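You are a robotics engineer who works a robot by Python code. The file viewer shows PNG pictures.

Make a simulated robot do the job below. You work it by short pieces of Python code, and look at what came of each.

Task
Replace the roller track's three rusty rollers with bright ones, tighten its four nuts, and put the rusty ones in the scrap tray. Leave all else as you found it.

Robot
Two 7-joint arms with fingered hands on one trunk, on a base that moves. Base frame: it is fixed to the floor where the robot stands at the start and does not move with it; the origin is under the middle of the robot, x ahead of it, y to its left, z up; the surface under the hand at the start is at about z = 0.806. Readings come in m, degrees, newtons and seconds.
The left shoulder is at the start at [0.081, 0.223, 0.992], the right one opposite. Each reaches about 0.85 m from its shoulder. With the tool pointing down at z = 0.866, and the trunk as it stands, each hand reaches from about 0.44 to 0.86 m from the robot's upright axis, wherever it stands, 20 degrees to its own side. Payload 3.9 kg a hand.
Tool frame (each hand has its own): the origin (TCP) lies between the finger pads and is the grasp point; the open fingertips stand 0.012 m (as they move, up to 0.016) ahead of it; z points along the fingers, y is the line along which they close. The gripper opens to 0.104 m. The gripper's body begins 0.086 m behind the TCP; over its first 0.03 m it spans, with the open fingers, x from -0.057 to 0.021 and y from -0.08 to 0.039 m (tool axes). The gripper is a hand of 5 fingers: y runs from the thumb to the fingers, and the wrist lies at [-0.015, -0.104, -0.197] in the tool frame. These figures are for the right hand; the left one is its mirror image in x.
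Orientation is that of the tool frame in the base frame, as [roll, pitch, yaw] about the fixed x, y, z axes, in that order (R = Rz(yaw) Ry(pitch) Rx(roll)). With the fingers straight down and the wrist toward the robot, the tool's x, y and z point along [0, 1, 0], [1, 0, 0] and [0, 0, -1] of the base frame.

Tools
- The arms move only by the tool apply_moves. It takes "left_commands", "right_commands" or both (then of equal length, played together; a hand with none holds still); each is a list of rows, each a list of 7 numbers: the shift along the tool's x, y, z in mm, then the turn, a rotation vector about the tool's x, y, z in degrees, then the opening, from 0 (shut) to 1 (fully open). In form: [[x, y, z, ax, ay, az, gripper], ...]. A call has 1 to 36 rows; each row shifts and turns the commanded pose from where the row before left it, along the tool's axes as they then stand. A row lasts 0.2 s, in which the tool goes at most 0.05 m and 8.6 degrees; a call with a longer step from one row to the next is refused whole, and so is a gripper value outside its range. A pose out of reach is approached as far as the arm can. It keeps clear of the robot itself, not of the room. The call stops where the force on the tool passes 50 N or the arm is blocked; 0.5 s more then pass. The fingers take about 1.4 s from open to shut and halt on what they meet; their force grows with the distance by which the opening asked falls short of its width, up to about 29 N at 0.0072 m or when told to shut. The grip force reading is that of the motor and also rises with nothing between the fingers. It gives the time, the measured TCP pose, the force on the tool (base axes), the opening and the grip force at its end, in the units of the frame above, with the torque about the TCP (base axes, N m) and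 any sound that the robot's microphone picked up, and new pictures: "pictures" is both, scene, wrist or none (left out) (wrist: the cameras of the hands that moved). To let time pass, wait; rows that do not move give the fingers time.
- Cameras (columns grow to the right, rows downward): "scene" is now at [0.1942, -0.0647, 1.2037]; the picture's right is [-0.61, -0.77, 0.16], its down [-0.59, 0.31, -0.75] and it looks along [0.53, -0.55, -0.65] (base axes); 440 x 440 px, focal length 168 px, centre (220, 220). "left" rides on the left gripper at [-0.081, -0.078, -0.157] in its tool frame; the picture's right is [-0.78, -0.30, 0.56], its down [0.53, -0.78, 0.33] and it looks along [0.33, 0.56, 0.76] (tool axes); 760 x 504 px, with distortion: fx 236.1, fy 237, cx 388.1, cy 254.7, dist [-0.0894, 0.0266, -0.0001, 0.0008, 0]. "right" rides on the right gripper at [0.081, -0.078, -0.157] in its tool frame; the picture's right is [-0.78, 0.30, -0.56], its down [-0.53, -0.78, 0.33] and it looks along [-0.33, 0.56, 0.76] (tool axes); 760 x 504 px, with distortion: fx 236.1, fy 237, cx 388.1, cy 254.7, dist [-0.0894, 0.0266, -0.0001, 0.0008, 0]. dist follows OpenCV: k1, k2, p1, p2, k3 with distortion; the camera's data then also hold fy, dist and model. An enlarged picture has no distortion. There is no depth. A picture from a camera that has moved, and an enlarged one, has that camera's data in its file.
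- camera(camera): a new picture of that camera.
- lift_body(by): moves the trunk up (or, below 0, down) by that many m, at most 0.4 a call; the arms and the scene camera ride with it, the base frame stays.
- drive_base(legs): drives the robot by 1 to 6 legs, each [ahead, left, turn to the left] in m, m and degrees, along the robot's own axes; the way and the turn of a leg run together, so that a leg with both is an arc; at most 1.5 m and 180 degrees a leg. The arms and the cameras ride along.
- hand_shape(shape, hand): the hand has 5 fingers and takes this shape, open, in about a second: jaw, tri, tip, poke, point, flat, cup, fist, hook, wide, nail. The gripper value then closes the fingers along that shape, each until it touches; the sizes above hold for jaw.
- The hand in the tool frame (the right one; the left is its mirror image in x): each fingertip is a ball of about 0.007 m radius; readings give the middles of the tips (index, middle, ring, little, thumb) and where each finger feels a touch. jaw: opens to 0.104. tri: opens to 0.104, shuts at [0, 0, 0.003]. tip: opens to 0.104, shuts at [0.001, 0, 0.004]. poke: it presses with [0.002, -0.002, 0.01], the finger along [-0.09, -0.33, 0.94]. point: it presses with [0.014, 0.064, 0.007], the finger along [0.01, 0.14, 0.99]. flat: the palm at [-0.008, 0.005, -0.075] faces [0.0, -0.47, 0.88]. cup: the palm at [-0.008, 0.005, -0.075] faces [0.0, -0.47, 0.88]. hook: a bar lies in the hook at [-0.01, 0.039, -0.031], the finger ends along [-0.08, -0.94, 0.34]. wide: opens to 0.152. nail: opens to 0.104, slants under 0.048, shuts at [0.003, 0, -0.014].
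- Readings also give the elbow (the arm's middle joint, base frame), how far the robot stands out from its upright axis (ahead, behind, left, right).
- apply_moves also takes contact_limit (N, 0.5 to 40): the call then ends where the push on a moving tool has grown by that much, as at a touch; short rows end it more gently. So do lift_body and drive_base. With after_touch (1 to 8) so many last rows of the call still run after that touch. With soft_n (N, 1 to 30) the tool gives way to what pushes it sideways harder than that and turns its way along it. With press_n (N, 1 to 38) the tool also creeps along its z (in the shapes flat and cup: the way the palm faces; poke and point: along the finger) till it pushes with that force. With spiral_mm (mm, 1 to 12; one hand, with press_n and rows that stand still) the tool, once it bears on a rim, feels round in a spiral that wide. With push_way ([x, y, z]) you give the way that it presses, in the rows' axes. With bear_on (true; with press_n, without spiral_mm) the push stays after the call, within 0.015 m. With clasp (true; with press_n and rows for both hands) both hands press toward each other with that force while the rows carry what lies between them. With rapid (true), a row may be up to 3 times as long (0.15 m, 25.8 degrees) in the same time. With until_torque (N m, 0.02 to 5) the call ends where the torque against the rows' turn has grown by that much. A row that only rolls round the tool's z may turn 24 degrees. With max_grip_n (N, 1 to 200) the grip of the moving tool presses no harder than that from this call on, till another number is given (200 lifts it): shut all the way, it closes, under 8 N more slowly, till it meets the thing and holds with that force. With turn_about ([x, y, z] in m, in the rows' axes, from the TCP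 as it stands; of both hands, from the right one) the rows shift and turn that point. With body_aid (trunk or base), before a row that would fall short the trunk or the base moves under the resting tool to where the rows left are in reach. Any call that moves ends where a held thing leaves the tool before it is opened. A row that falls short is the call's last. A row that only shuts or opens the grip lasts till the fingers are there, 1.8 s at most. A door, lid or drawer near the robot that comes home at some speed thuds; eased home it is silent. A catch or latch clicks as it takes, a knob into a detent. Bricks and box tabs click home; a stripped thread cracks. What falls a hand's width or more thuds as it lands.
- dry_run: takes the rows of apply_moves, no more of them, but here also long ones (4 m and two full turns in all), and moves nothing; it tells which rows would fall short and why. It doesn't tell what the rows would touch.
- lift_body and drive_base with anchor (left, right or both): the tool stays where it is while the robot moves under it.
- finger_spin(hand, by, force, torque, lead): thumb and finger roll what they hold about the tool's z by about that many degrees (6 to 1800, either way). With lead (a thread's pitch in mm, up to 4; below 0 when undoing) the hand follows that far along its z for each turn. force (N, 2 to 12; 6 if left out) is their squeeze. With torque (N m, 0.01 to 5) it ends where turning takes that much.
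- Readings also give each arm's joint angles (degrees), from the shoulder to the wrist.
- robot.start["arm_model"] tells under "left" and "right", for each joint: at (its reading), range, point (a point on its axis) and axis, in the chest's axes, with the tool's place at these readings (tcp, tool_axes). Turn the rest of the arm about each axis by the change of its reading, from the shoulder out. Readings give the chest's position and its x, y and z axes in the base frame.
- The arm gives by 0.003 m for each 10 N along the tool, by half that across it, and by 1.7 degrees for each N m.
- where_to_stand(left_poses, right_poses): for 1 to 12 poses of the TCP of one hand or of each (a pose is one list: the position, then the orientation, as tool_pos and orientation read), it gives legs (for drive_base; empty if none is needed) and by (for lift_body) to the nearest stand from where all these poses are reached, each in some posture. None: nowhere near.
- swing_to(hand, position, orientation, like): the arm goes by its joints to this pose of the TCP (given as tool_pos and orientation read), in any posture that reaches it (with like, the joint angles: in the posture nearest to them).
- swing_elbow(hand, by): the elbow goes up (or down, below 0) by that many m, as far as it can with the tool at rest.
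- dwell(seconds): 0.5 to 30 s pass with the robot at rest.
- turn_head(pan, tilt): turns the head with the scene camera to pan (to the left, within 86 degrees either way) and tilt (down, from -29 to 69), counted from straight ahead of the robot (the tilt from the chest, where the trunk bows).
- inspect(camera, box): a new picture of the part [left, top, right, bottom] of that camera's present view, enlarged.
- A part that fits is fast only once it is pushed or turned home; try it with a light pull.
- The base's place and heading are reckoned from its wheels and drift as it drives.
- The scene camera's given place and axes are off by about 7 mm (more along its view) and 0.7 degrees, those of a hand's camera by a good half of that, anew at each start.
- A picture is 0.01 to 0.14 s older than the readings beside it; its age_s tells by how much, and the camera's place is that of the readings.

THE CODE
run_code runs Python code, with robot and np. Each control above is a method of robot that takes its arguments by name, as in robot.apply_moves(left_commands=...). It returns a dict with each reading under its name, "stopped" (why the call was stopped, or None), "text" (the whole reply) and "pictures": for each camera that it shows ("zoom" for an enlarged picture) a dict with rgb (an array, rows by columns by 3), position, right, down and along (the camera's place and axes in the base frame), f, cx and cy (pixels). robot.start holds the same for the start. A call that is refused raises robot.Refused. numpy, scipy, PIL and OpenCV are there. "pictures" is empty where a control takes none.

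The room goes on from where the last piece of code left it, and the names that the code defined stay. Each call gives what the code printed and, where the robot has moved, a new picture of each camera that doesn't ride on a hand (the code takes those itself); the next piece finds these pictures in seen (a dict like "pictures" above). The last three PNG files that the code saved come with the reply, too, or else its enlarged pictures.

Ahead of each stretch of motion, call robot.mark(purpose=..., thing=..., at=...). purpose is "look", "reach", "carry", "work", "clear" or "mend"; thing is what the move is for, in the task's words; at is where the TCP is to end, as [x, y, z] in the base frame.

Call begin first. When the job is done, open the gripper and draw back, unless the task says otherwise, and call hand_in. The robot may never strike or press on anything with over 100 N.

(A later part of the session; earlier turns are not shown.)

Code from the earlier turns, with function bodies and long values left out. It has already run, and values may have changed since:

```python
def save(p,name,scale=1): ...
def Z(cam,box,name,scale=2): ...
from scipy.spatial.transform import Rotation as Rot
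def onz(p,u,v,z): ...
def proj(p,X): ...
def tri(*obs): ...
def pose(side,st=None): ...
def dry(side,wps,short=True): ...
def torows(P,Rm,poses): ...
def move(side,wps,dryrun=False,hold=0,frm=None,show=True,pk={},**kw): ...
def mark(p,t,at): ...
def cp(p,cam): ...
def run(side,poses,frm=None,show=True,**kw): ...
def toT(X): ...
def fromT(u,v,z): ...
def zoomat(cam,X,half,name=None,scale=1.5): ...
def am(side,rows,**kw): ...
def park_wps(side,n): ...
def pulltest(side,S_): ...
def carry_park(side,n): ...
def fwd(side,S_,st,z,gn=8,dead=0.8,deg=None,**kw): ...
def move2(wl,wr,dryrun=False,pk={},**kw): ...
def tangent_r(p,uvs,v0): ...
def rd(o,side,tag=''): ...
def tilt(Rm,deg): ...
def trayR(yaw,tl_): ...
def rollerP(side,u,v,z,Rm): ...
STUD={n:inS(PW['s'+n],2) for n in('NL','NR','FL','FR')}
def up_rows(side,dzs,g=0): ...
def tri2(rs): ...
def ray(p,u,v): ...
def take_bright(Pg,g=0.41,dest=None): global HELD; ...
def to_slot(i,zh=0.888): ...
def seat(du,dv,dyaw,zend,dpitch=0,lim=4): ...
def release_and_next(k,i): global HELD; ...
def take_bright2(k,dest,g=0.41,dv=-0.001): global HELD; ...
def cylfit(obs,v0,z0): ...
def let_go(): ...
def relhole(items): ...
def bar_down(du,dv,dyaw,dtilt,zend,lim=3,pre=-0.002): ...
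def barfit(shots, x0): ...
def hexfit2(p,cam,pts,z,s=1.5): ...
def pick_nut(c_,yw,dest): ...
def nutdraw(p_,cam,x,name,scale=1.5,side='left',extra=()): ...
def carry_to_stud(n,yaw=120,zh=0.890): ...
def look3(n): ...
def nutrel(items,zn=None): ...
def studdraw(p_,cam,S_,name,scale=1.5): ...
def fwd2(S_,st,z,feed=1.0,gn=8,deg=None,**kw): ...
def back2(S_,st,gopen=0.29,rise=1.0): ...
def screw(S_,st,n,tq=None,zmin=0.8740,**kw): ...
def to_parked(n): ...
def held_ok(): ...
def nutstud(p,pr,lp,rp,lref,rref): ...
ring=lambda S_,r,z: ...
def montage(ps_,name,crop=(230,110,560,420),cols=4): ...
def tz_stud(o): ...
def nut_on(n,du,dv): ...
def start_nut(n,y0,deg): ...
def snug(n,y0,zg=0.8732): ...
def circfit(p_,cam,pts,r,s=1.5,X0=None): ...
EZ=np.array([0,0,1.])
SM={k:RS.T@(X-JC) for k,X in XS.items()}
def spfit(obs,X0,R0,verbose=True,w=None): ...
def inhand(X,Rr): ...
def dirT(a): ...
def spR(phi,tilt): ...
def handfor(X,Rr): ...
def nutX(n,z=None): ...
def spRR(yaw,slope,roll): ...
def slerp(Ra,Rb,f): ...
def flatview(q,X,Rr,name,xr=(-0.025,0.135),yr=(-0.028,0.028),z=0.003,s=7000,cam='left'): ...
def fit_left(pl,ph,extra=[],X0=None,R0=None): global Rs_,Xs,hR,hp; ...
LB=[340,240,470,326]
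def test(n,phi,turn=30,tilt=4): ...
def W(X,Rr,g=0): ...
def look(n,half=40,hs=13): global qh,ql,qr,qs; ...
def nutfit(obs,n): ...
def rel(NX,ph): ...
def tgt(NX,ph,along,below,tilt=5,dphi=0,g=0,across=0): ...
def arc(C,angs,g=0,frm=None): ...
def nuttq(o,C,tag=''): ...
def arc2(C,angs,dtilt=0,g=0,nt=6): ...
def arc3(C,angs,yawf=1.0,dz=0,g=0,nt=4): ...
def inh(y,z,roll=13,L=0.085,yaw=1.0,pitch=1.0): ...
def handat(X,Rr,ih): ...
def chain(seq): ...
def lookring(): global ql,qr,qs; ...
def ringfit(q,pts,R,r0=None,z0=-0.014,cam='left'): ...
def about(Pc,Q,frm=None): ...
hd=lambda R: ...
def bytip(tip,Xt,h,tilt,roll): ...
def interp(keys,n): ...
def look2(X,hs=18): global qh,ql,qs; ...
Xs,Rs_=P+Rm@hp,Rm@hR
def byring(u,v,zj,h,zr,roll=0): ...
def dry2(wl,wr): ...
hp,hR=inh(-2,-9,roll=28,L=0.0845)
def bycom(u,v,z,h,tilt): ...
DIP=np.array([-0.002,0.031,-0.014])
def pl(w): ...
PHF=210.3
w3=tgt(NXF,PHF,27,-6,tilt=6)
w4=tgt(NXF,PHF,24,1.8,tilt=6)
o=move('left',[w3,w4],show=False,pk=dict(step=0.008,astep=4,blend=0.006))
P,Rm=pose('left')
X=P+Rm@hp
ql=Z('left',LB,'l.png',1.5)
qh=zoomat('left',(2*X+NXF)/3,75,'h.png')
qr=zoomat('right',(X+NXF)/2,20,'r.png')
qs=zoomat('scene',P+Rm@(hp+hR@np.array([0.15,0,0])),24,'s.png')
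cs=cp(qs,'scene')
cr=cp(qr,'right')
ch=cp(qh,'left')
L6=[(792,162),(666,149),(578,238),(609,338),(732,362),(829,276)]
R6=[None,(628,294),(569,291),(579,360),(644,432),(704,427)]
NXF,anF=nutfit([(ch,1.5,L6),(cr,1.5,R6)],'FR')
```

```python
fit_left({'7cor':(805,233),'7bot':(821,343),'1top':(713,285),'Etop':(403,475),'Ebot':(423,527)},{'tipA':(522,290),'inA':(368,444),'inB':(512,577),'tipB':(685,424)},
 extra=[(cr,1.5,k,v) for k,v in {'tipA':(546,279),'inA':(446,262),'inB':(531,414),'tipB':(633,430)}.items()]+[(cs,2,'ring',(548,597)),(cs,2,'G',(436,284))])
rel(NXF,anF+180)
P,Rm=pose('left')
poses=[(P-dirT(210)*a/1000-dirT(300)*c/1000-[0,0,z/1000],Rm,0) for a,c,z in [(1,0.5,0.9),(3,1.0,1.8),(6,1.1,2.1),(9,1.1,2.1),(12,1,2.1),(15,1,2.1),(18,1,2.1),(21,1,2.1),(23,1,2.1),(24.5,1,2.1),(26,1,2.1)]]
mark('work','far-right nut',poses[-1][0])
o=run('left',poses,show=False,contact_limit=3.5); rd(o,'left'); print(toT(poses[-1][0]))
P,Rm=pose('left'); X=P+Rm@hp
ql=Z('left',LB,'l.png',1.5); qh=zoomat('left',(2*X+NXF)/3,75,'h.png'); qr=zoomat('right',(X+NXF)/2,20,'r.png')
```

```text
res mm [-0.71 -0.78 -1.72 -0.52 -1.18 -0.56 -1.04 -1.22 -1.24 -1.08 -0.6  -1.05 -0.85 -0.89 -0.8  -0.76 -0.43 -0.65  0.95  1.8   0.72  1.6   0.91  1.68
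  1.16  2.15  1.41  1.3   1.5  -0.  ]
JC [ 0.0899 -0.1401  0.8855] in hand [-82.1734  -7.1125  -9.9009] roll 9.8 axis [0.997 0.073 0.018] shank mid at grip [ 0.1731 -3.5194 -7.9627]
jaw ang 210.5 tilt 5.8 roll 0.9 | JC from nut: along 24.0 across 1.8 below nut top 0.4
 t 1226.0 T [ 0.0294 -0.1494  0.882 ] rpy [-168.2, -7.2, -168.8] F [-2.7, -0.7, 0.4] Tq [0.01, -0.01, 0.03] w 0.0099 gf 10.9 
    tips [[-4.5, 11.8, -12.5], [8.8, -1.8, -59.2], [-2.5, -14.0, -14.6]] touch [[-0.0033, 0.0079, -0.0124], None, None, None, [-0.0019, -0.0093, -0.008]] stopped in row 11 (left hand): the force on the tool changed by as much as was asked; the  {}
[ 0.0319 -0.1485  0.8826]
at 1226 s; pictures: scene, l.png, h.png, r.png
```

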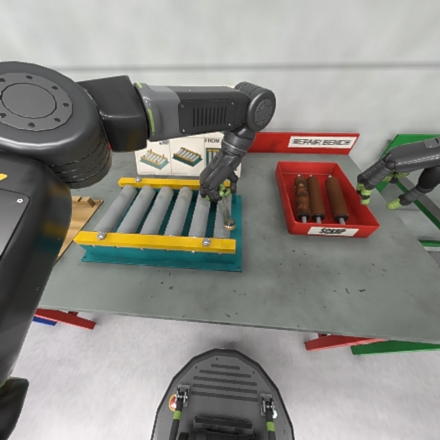

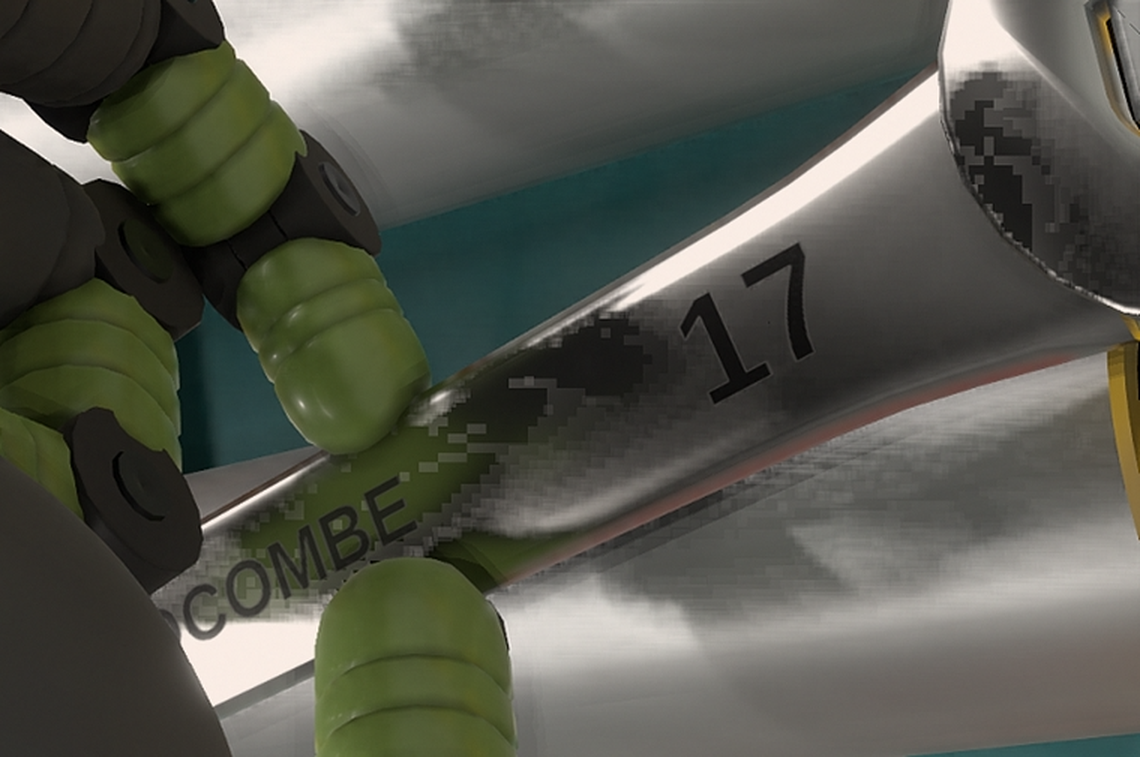

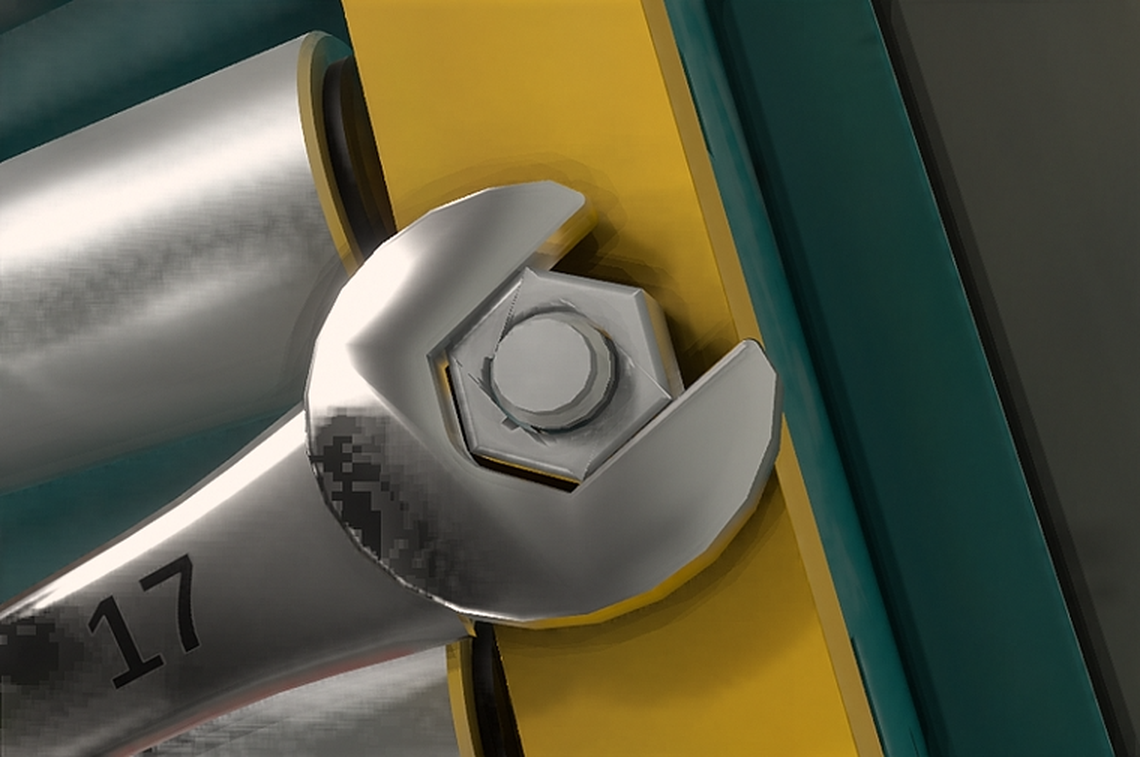

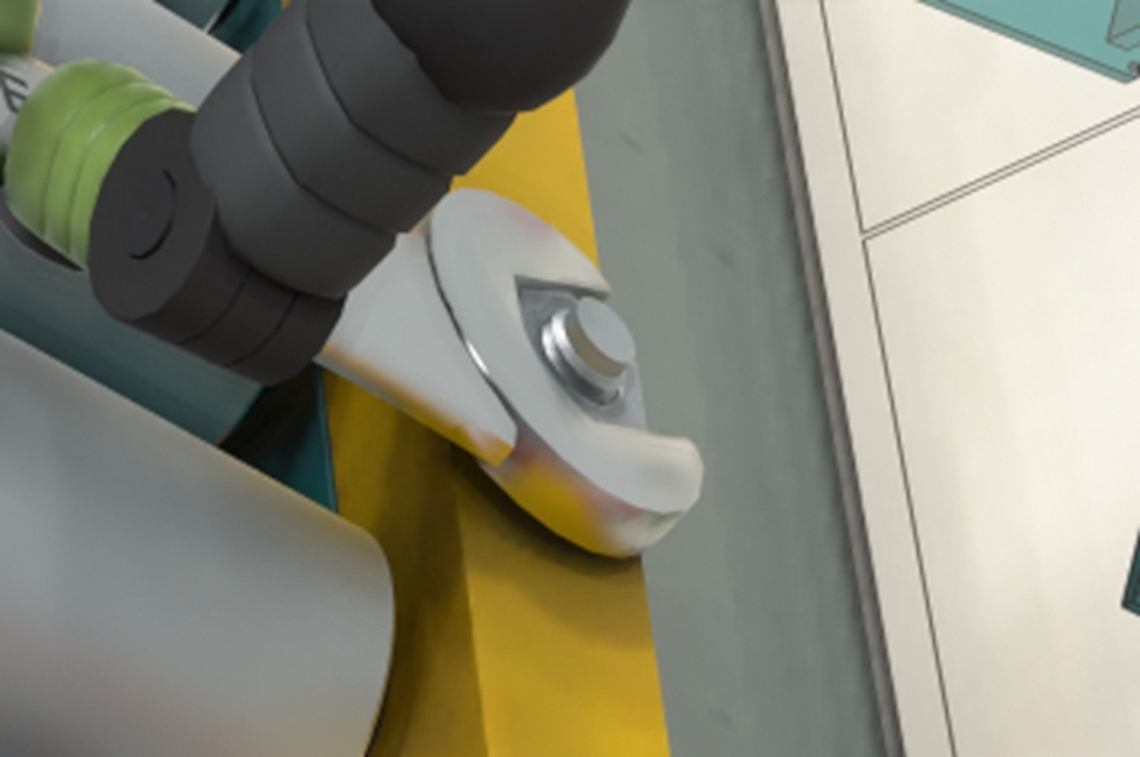

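```python
C=fromT(0.1105,-0.1273,0.883)
P,Rm=pose('left'); r=P-C; r[2]=0; r/=np.linalg.norm(r); ax=np.cross(r,EZ)
poses=[]
angs=[0,0.5,2,5,9.5,14.5,19.5,24.5,29.5,34,38,41,42.5,43]
for i,a in enumerate(angs):
    f=min(1,(i+1)/3)
    Q=Rot.from_euler('z',-a,degrees=True).as_matrix()@Rot.from_rotvec(-ax*np.radians(1.8*f)).as_matrix()
    poses.append((C+Q@(P-C)-[0,0,0.0012*f],Q@Rm,0))
poses+=[poses[-1]]*2
print(robot.dry_run(left_commands=torows(P,Rm,poses))['text'].split('\n')[0],[toT(p[0]+p[1]@DIP) for p in poses[2:14:3]])
mark('work','far-right nut',poses[-1][0])
o=run('left',poses,show=False); rd(o,'left'); nuttq(o,C)
P,Rm=pose('left'); X=P+Rm@hp
ql=Z('left',LB,'l.png',1.5); qh=zoomat('left',X,75,'h.png'); qs=zoomat('scene',P+Rm@(hp+hR@np.array([0.13,0,0])),30,'s.png')
```

```text
every row is in reach [array([ 0.0216, -0.114 ,  0.8852]), array([ 0.0266, -0.0951,  0.8852]), array([ 0.0378, -0.0745,  0.8852]), array([ 0.0498, -0.061 ,  0.8852])]
 t 1229.3 T [ 0.0336 -0.0931  0.8791] rpy [-168.2, -5.4, 148.5] F [-10.03, -4.85, -0.65] Tq [0.02, -0.09, 0.0] w 0.0088 gf 11.0 
    tips [[-2.4, 11.3, -12.4], [8.8, -1.8, -59.2], [-1.3, -16.1, -13.5]] touch [[-0.0015, 0.0064, -0.0102], None, None, None, [0.001, -0.0113, -0.0071]]  {}
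 hand angle 156.0 yaw 156.2 torque about nut 0.79 radial F 6.0 Fz -0.65
at 1229 s; pictures: scene, l.png, h.png, s.png
```

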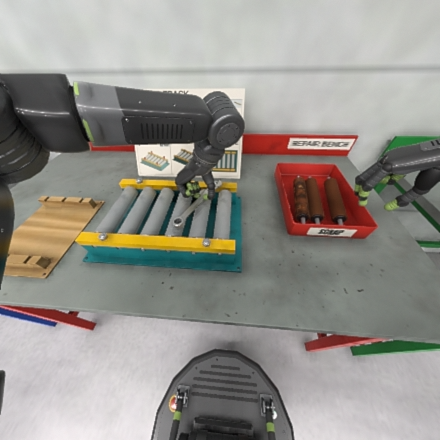

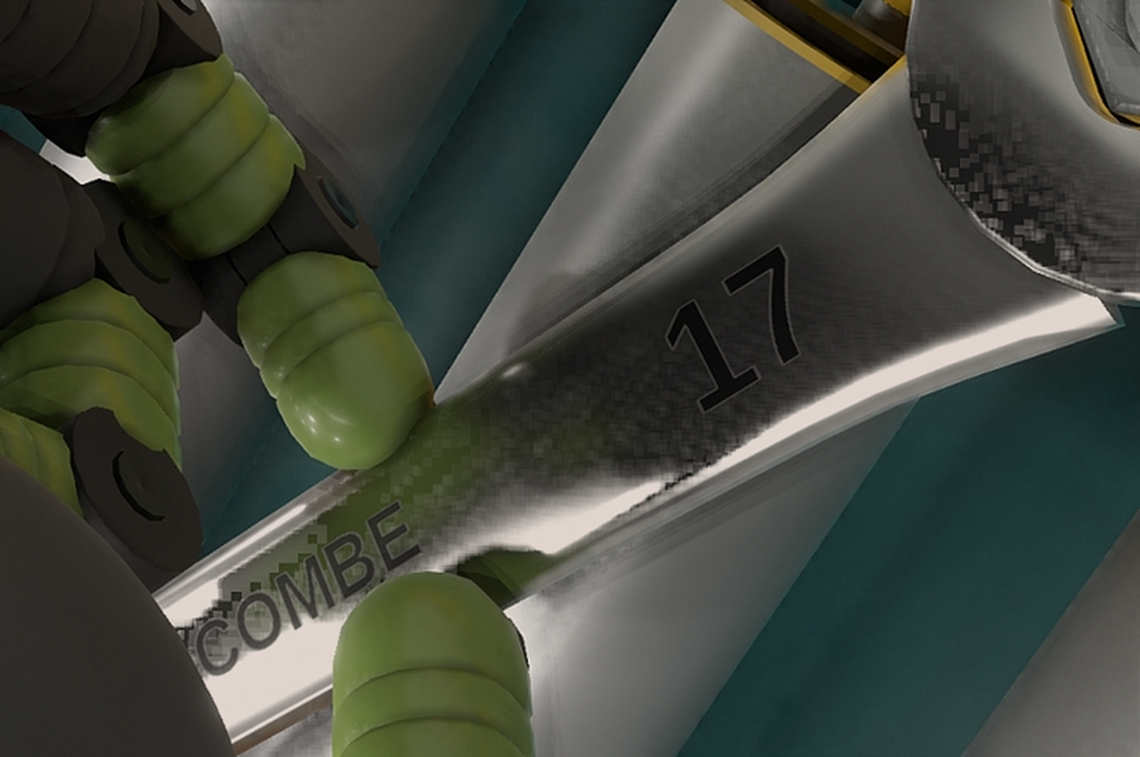

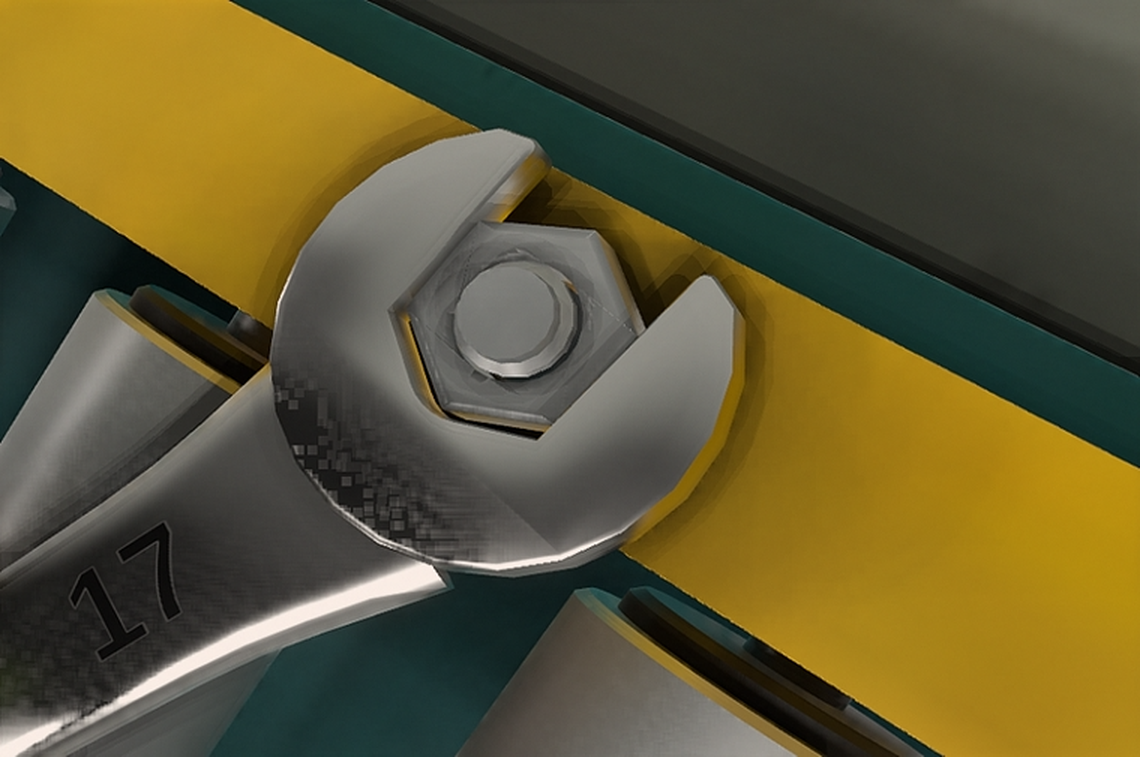

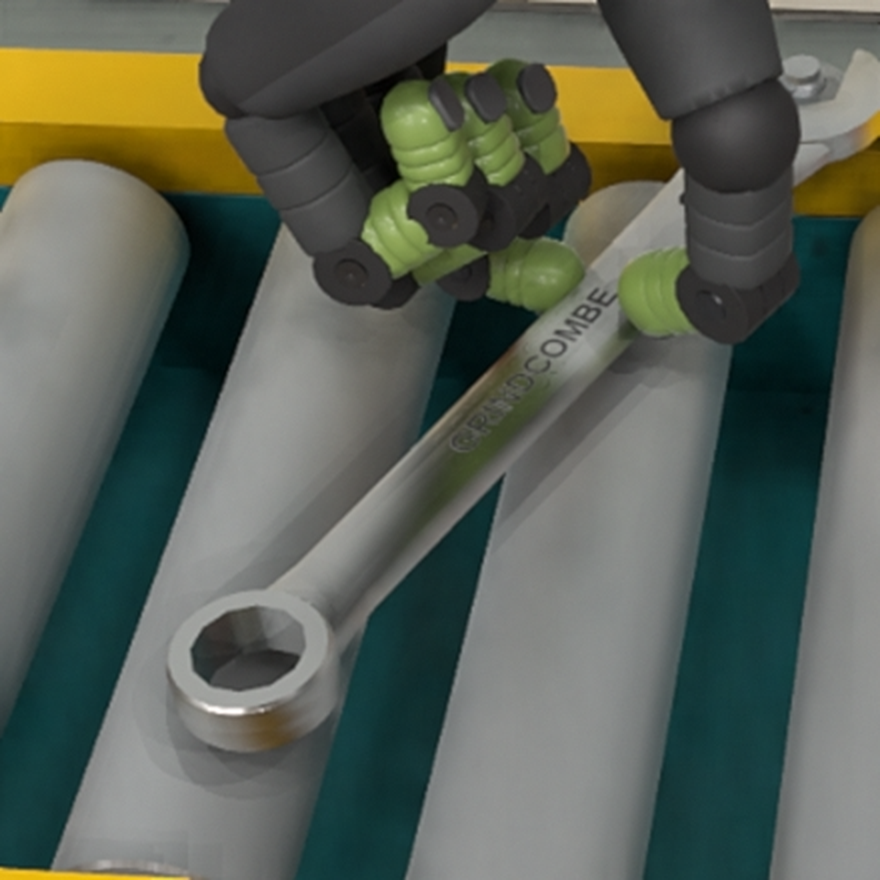

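```python
cs=cp(qs,'scene'); ch=cp(qh,'left')
L6=[(594,230),(481,221),(407,305),(443,407),(556,423),(636,331)]
NX2,an2=nutfit([(ch,1.5,L6)],'FR')
fit_left({'7cor':(782,245),'7bot':(802,357),'1top':(695,298),'Etop':(400,502),'Ebot':(422,555)},{'tipA':(535,147),'inA':(388,311),'inB':(538,440),'tipB':(706,276)},
 extra=[(cs,2,k,v) for k,v in {'ring':(248,648),'G':(466,441),'tipB':(857,50)}.items()])
rel(NX2,an2+180 if an2%360<100 or an2%360>300 else an2); print(hd(Rs_),toT(Xs+Rs_@np.array([0.1865,0.0025,0])))
```

```text
nut [ 0.1105 -0.1268  0.886 ] ang 353.2 mod 53.2 r 9.64 rms 0.09
res mm [ 0.06 -0.25 -1.04 -0.3  -0.41  0.19 -0.12 -0.7  -0.48 -0.78  0.04  0.2  -0.03 -0.1  -0.37 -0.37 -0.34  0.08  0.41  0.45  1.13 -0.36  1.84  0.82]
JC [ 0.1091 -0.126   0.8822] in hand [-81.6725  -2.0084 -10.6235] roll 7.5 axis [0.998 0.038 0.055] shank mid at grip [ 0.0772 -1.3437 -5.7754]
jaw ang 170.1 tilt 3.0 roll 3.8 | JC from nut: along 1.5 across -0.6 below nut top 3.8
154.73024849511944 [-0.0606 -0.0487  0.8884]
at 1229 s; pictures: none, as the robot has not moved
```

```python
P,Rm=pose('left'); r=P-C; r[2]=0; r/=np.linalg.norm(r); ax=np.cross(r,EZ)
poses=[]
for a,t,o_ in [(-1,0.2,0.5),(-2.2,0.8,1.2),(-3,1.7,1.5),(-3.2,2.4,1.5)]:
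    Q=Rot.from_euler('z',-a,degrees=True).as_matrix()@Rot.from_rotvec(-ax*np.radians(t)).as_matrix()
    poses.append((C+Q@(P-C)+r*o_/1000,Q@Rm,0))
mark('clear','spanner',poses[-1][0])
o=run('left',poses,show=False); rd(o,'left')
o=am('left',[[0,0,0,0,0,0,0.3]]); rd(o,'left','open')
P,Rm=pose('left'); X=P+Rm@hp
ql=Z('left',LB,'l.png',1.5); qh=zoomat('left',X,75,'h.png'); qs=zoomat('scene',P+Rm@(hp+hR@np.array([0.13,0,0])),30,'s.png')
```

```text
t 1230.5 T [ 0.0313 -0.0938  0.8755] rpy [-167.9, -3.1, 151.5] F [-3.9, -0.1, -1.0] Tq [-0.04, -0.07, -0.04] w 0.0089 gf 10.9 
    tips [[-2.4, 11.3, -12.4], [8.8, -1.8, -59.2], [-1.3, -16.1, -13.5]] touch [[-0.0024, 0.0072, -0.0116], None, None, None, [-0.0043, -0.0116, -0.007]]  {}
open t 1232.8 T [ 0.0335 -0.094   0.8746] rpy [-168.0, -3.1, 151.5] F [-0.2, -0.24, -0.37] Tq [0.01, 0.0, 0.03] w 0.0312 gf 0.0 
    tips [[-1.7, 22.9, -13.6], [9.0, -4.0, -47.4], [-2.0, -23.6, -14.8]] touch None  {}
at 1233 s; pictures: scene, l.png, h.png, s.png
```

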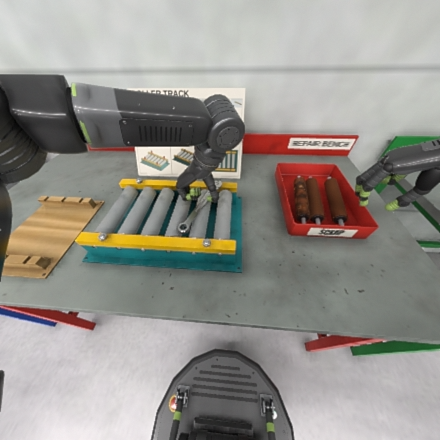

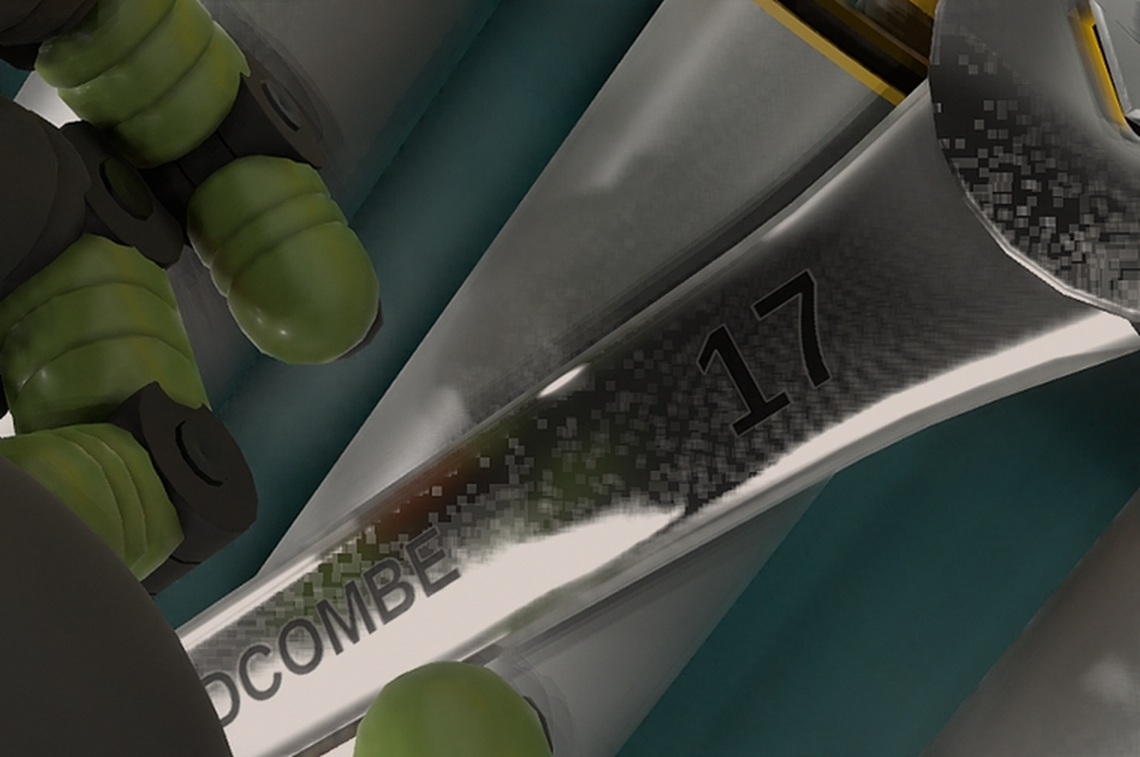

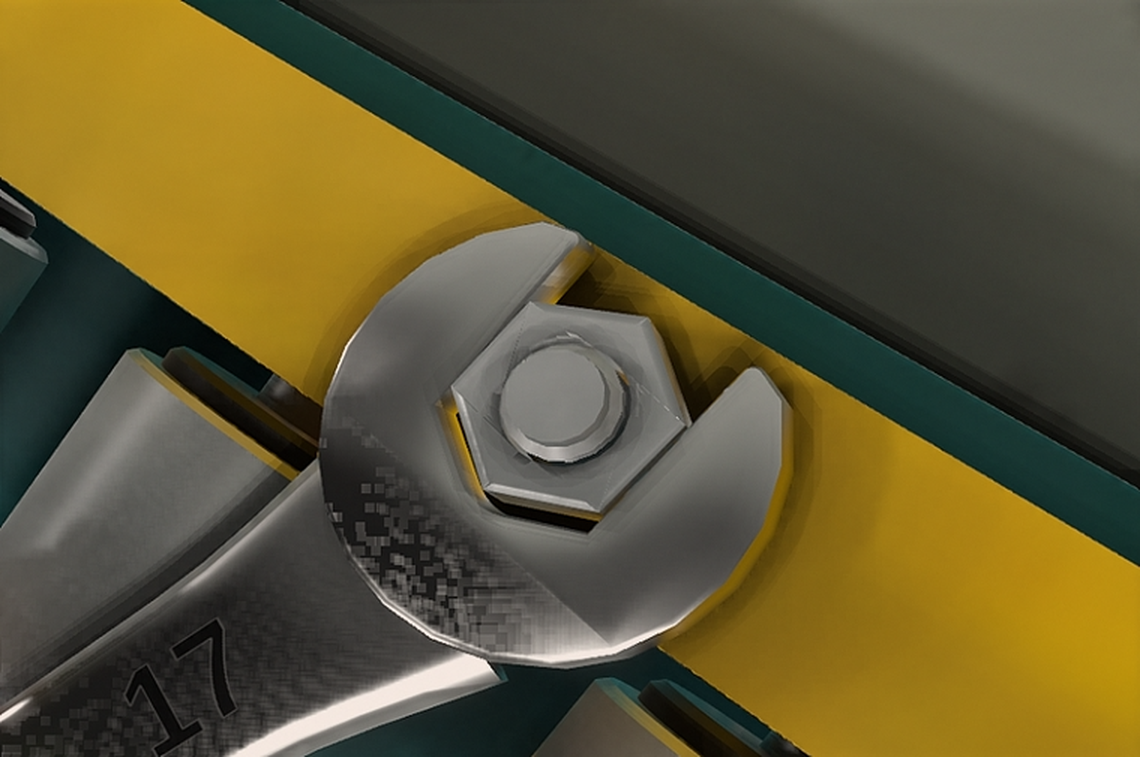

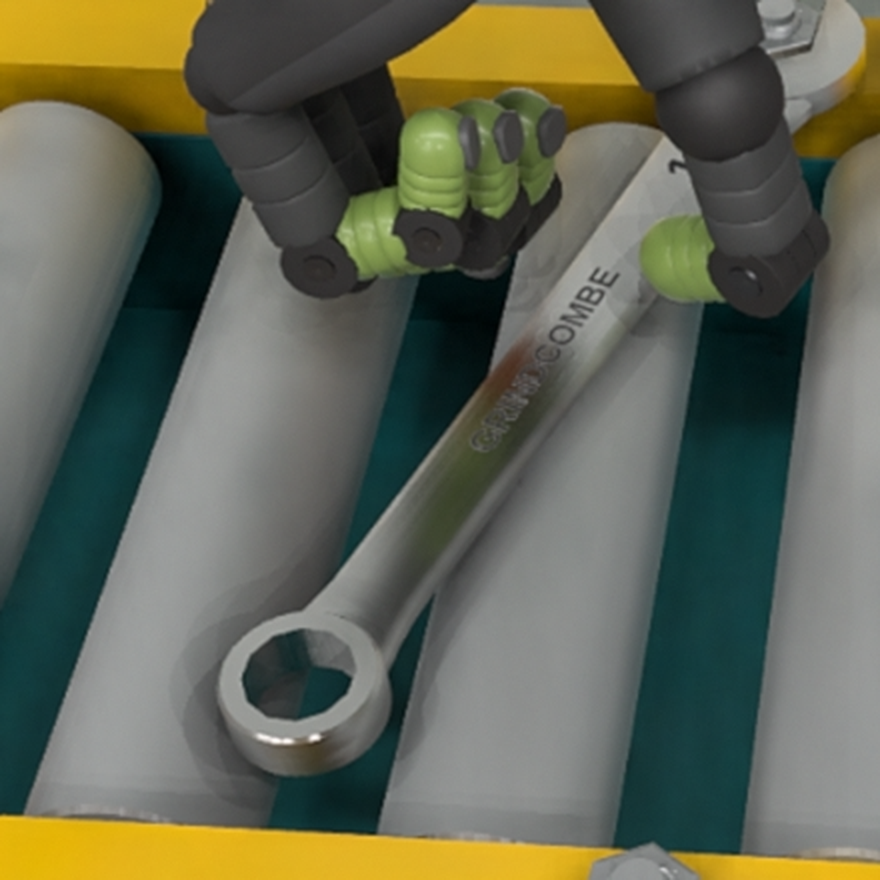

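```python
cs=cp(qs,'scene'); ch=cp(qh,'left')
L6=[(647,317),(530,301),(452,387),(487,490),(601,511),(688,422)]
NX2,an2=nutfit([(ch,1.5,L6)],'FR')
fit_left({'7cor':(810,270),'7bot':(831,378),'1top':(724,323),'Etop':(443,528),'Ebot':(461,578)},{'tipA':(578,237),'inA':(436,404),'inB':(589,533),'tipB':(754,368)},
 extra=[(cs,2,k,v) for k,v in {'ring':(297,675),'G':(487,441),'Etop':(597,265),'Ebot':(619,274)}.items()])
rel(NX2,an2+180); RC=Xs+Rs_@np.array([0.1865,0.0025,0]); print(hd(Rs_),toT(RC))
for z in (0.880,0.882,0.884,0.886): print(z,toT(onz(cs,297/2,675/2,z)),np.linalg.norm((onz(cs,297/2,675/2,z)-NX2)[:2]))
# scene check of the track itself
qq=zoomat('scene',np.r_[STUD['NR'][:2],0.886],10,'s2.png'); qr=zoomat('right',RC,24,'r.png')
```

```text
nut [ 0.1093 -0.1264  0.886 ] ang 354.8 mod 54.8 r 9.7 rms 0.07
res mm [ 0.05 -0.39 -0.53 -0.01 -0.45  0.09 -1.07 -0.79 -0.59 -0.6   0.27 -0.11 -0.01 -0.16  0.24 -0.11  0.27  0.23 -0.04  0.23  0.35 -0.59  0.9   0.93
  1.04  0.61]
JC [ 0.1079 -0.1256  0.8802] in hand [-80.4019  -5.2012  -9.1066] roll 15.4 axis [0.997 0.029 0.074] shank mid at grip [ 0.0197 -5.2959 -2.4414]
jaw ang 173.9 tilt -2.3 roll -2.9 | JC from nut: along 1.5 across -0.6 below nut top 5.8
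158.51423451509615 [-0.0665 -0.0597  0.8755]
0.88 [-0.0662 -0.0598  0.88  ] 0.18777924578450808
0.882 [-0.0678 -0.0605  0.882 ] 0.18896744544011618
0.884 [-0.0693 -0.0612  0.884 ] 0.19016343489298956
0.886 [-0.0709 -0.0619  0.886 ] 0.191367068091168
at 1233 s; pictures: s2.png, r.png
```

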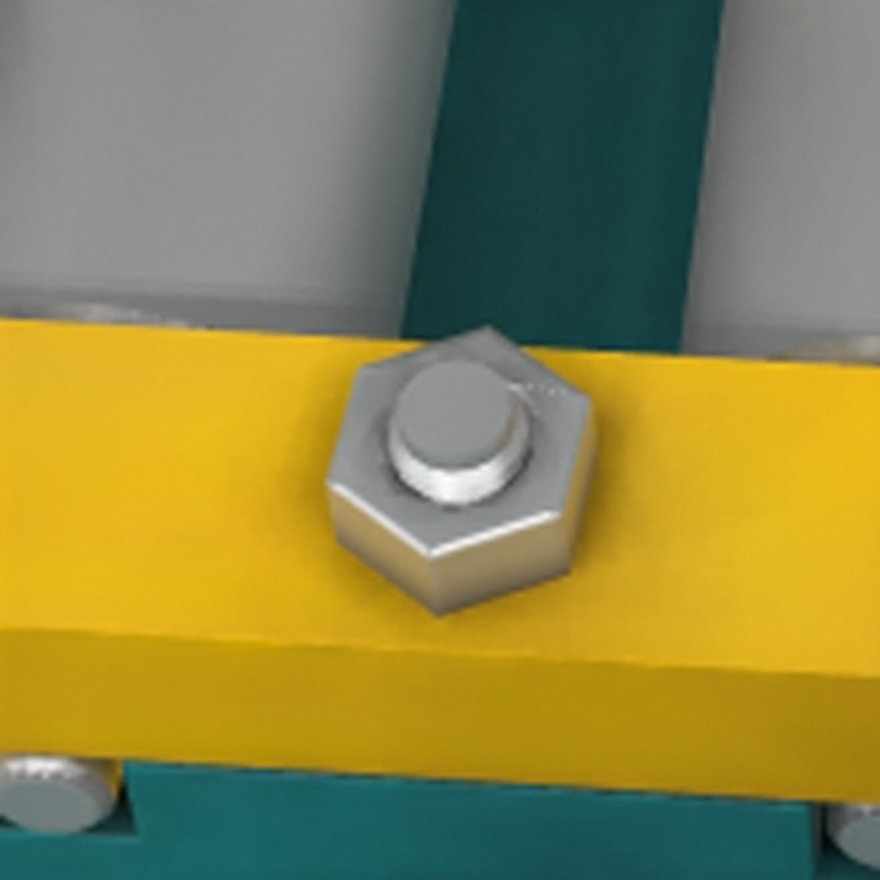

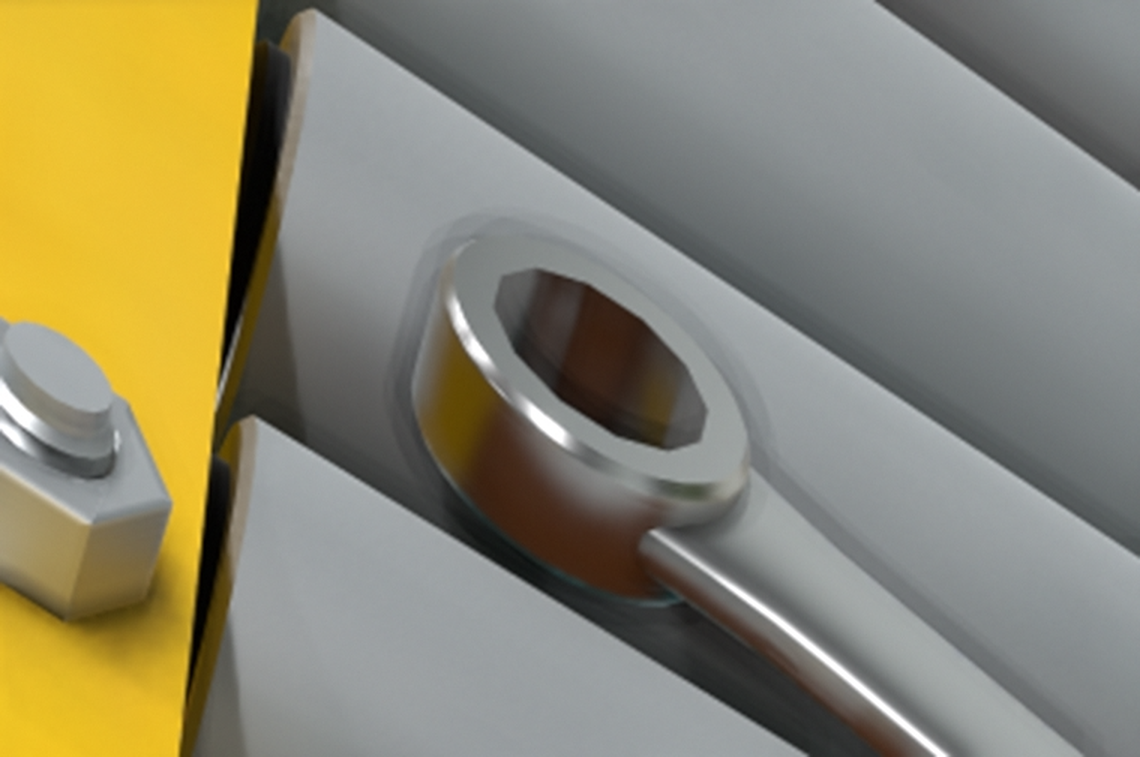

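```python
nutfit([(cp(qq,'scene'),2,[(490,326),(359,367),(326,483),(432,555),(559,515),(589,395)])],'NR')
Xr,e=tri((cs,297/2,675/2),(cp(qr,'right'),601/1.5,359/1.5)); print(toT(Xr),e)
RC=fromT(-0.0665,-0.0599,0.8757); XL,RL=Xs.copy(),Rs_.copy()
def handring(RC,h,x=-1.0,y=-0.8,z=-9.0,roll=5,pitch=0):
    Rm=np.stack([dirT(h),dirT(h-90),-EZ],1)@Rot.from_euler('x',-roll,degrees=True).as_matrix()@Rot.from_euler('y',pitch,degrees=True).as_matrix()
    return RC-Rm@np.array([x,y,z])/1000,Rm
GP,GRm=handring(RC,157,z=-7.5); print(toT(GP),Rot.from_matrix(GRm).as_euler('xyz',degrees=True),'index',toT(GP+GRm@[-0.002,0.024,-0.0131]),'thumb',toT(GP+GRm@[-0.002,-0.0245,-0.0152]))
P,Rm=pose('left')
wps=[(P+[0,0,0.006]+RL[:,0]*0.012,Rm,0.32),(GP+[0,0,0.013]-RL[:,0]*0.015,GRm,0.33),(GP+[0,0,0.005],GRm,0.33)]
print(dry('left',[w[:2] for w in wps]).split('\n')[0])
mark('reach','spanner',GP)
o=move('left',wps,show=False,pk=dict(step=0.018,astep=3,blend=0.01)); rd(o,'left')
lookring()
```

```text
nut [-0.1099 -0.1243  0.886 ] ang 355.1 mod 55.1 r 9.71 rms 0.12
[-0.0647 -0.0591  0.8782] [0.1, 0.1]
[-0.0669 -0.0582  0.8683] [175.       0.     149.2631] index [-0.0561 -0.038   0.8834] thumb [-0.0751 -0.0826  0.8813]
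every row is in reach
 t 1235.3 T [-0.0655 -0.0581  0.8736] rpy [174.6, 0.4, 149.3] F [0.3, 0.0, 0.8] Tq [0.02, -0.02, 0.05] w 0.0331 gf 0.1 
    tips [[-1.7, 23.4, -13.0], [9.0, -4.0, -47.4], [-1.9, -24.8, -15.4]] touch None  {}
at 1235 s; pictures: scene, l.png, s.png, r.png
```

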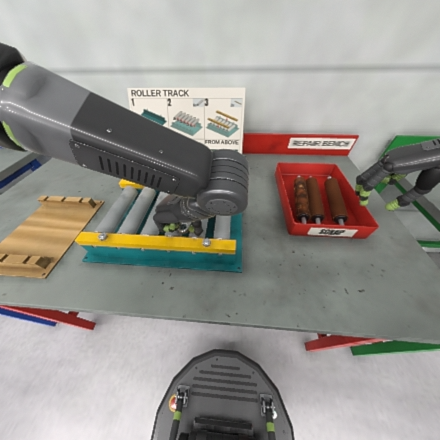

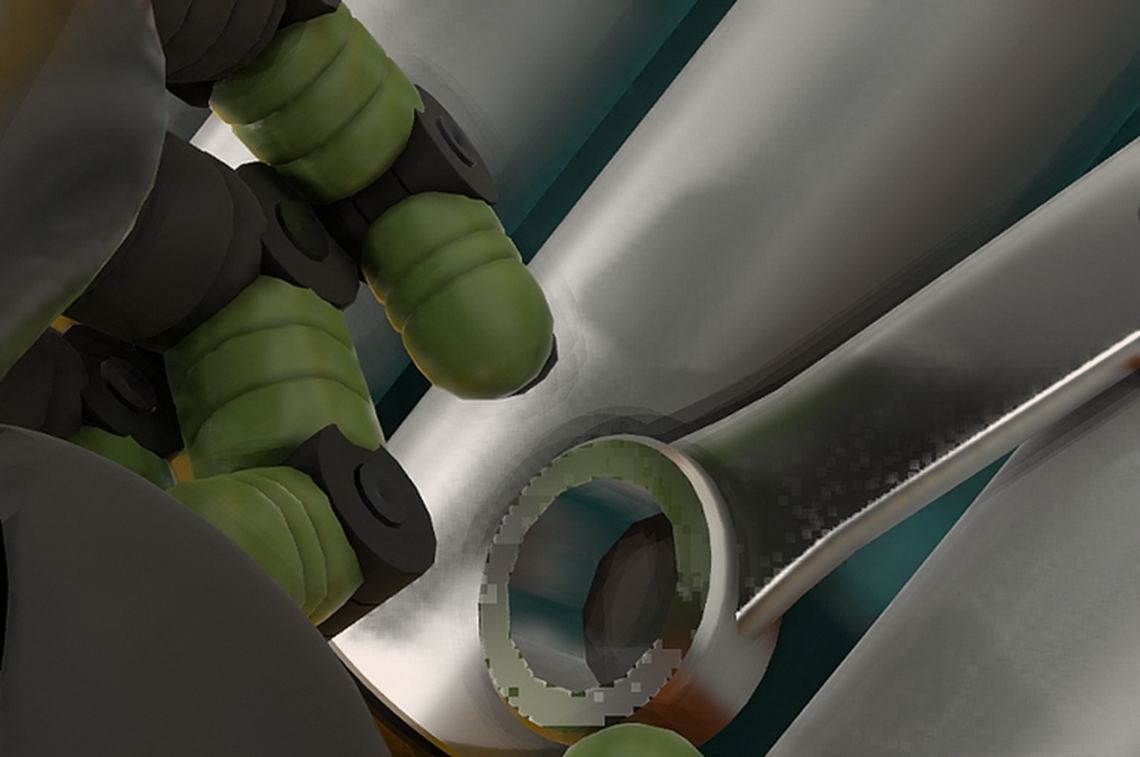

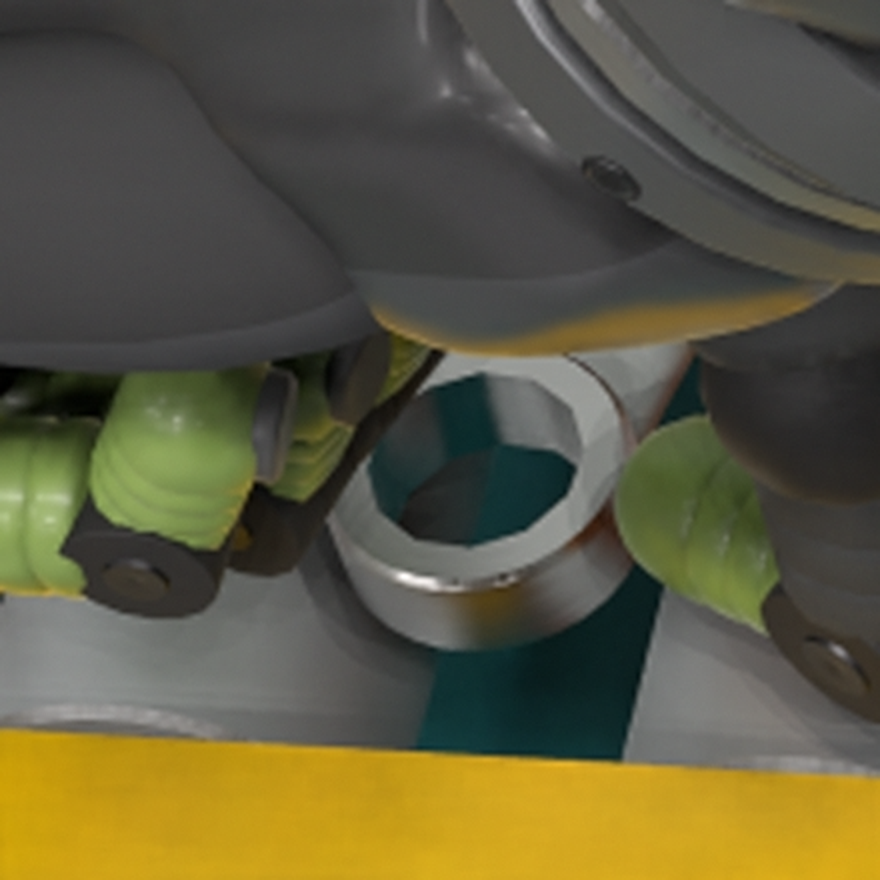

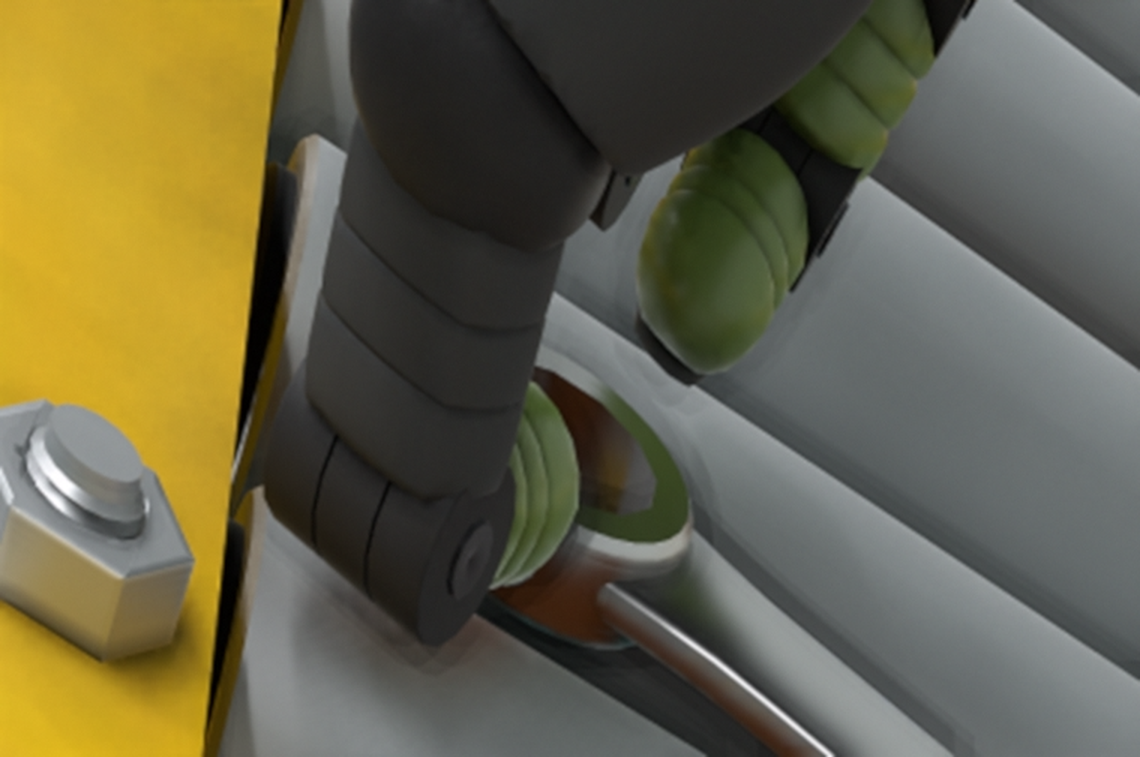

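```python
P,Rm=pose('left')
Xr,e=tri((cp(ql,'left'),594/1.5,584/1.5),(cp(qs,'scene'),474/2,461/2)); print(toT(Xr),e,Rm.T@(Xr-P)*1000)
for z in (0.878,0.880,0.882): print(z,Rm.T@(onz(cp(ql,'left'),594/1.5,584/1.5,z)-P)*1000)
mark('reach','spanner',P-[0,0,0.007])
o=am('left',up_rows('left',[-2,-1.5,-1.2,-1,-1,-0.8],g=0.33),contact_limit=2.5); rd(o,'left','down')
lookring()
```

```text
[-0.0643 -0.0597  0.8766] [1.0, 1.0] [-1.7268 -0.7166 -3.0805]
0.878 [-2.8141 -2.6033 -4.6461]
0.88 [-3.9444 -3.6524 -6.7463]
0.882 [-5.0748 -4.7015 -8.8465]
down t 1236.8 T [-0.0664 -0.0581  0.8685] rpy [174.6, 0.4, 149.3] F [0.8, -0.1, 1.2] Tq [-0.02, -0.02, -0.01] w 0.0341 gf 0.1 
    tips [[-1.7, 23.4, -13.0], [9.0, -4.0, -47.4], [-1.9, -24.8, -15.4]] touch [None, None, None, None, [-0.0028, -0.0314, -0.0079]] stopped in row 5 (left hand): the force on the tool changed by as much as was asked; the c {}
at 1237 s; pictures: scene, l.png, s.png, r.png
```

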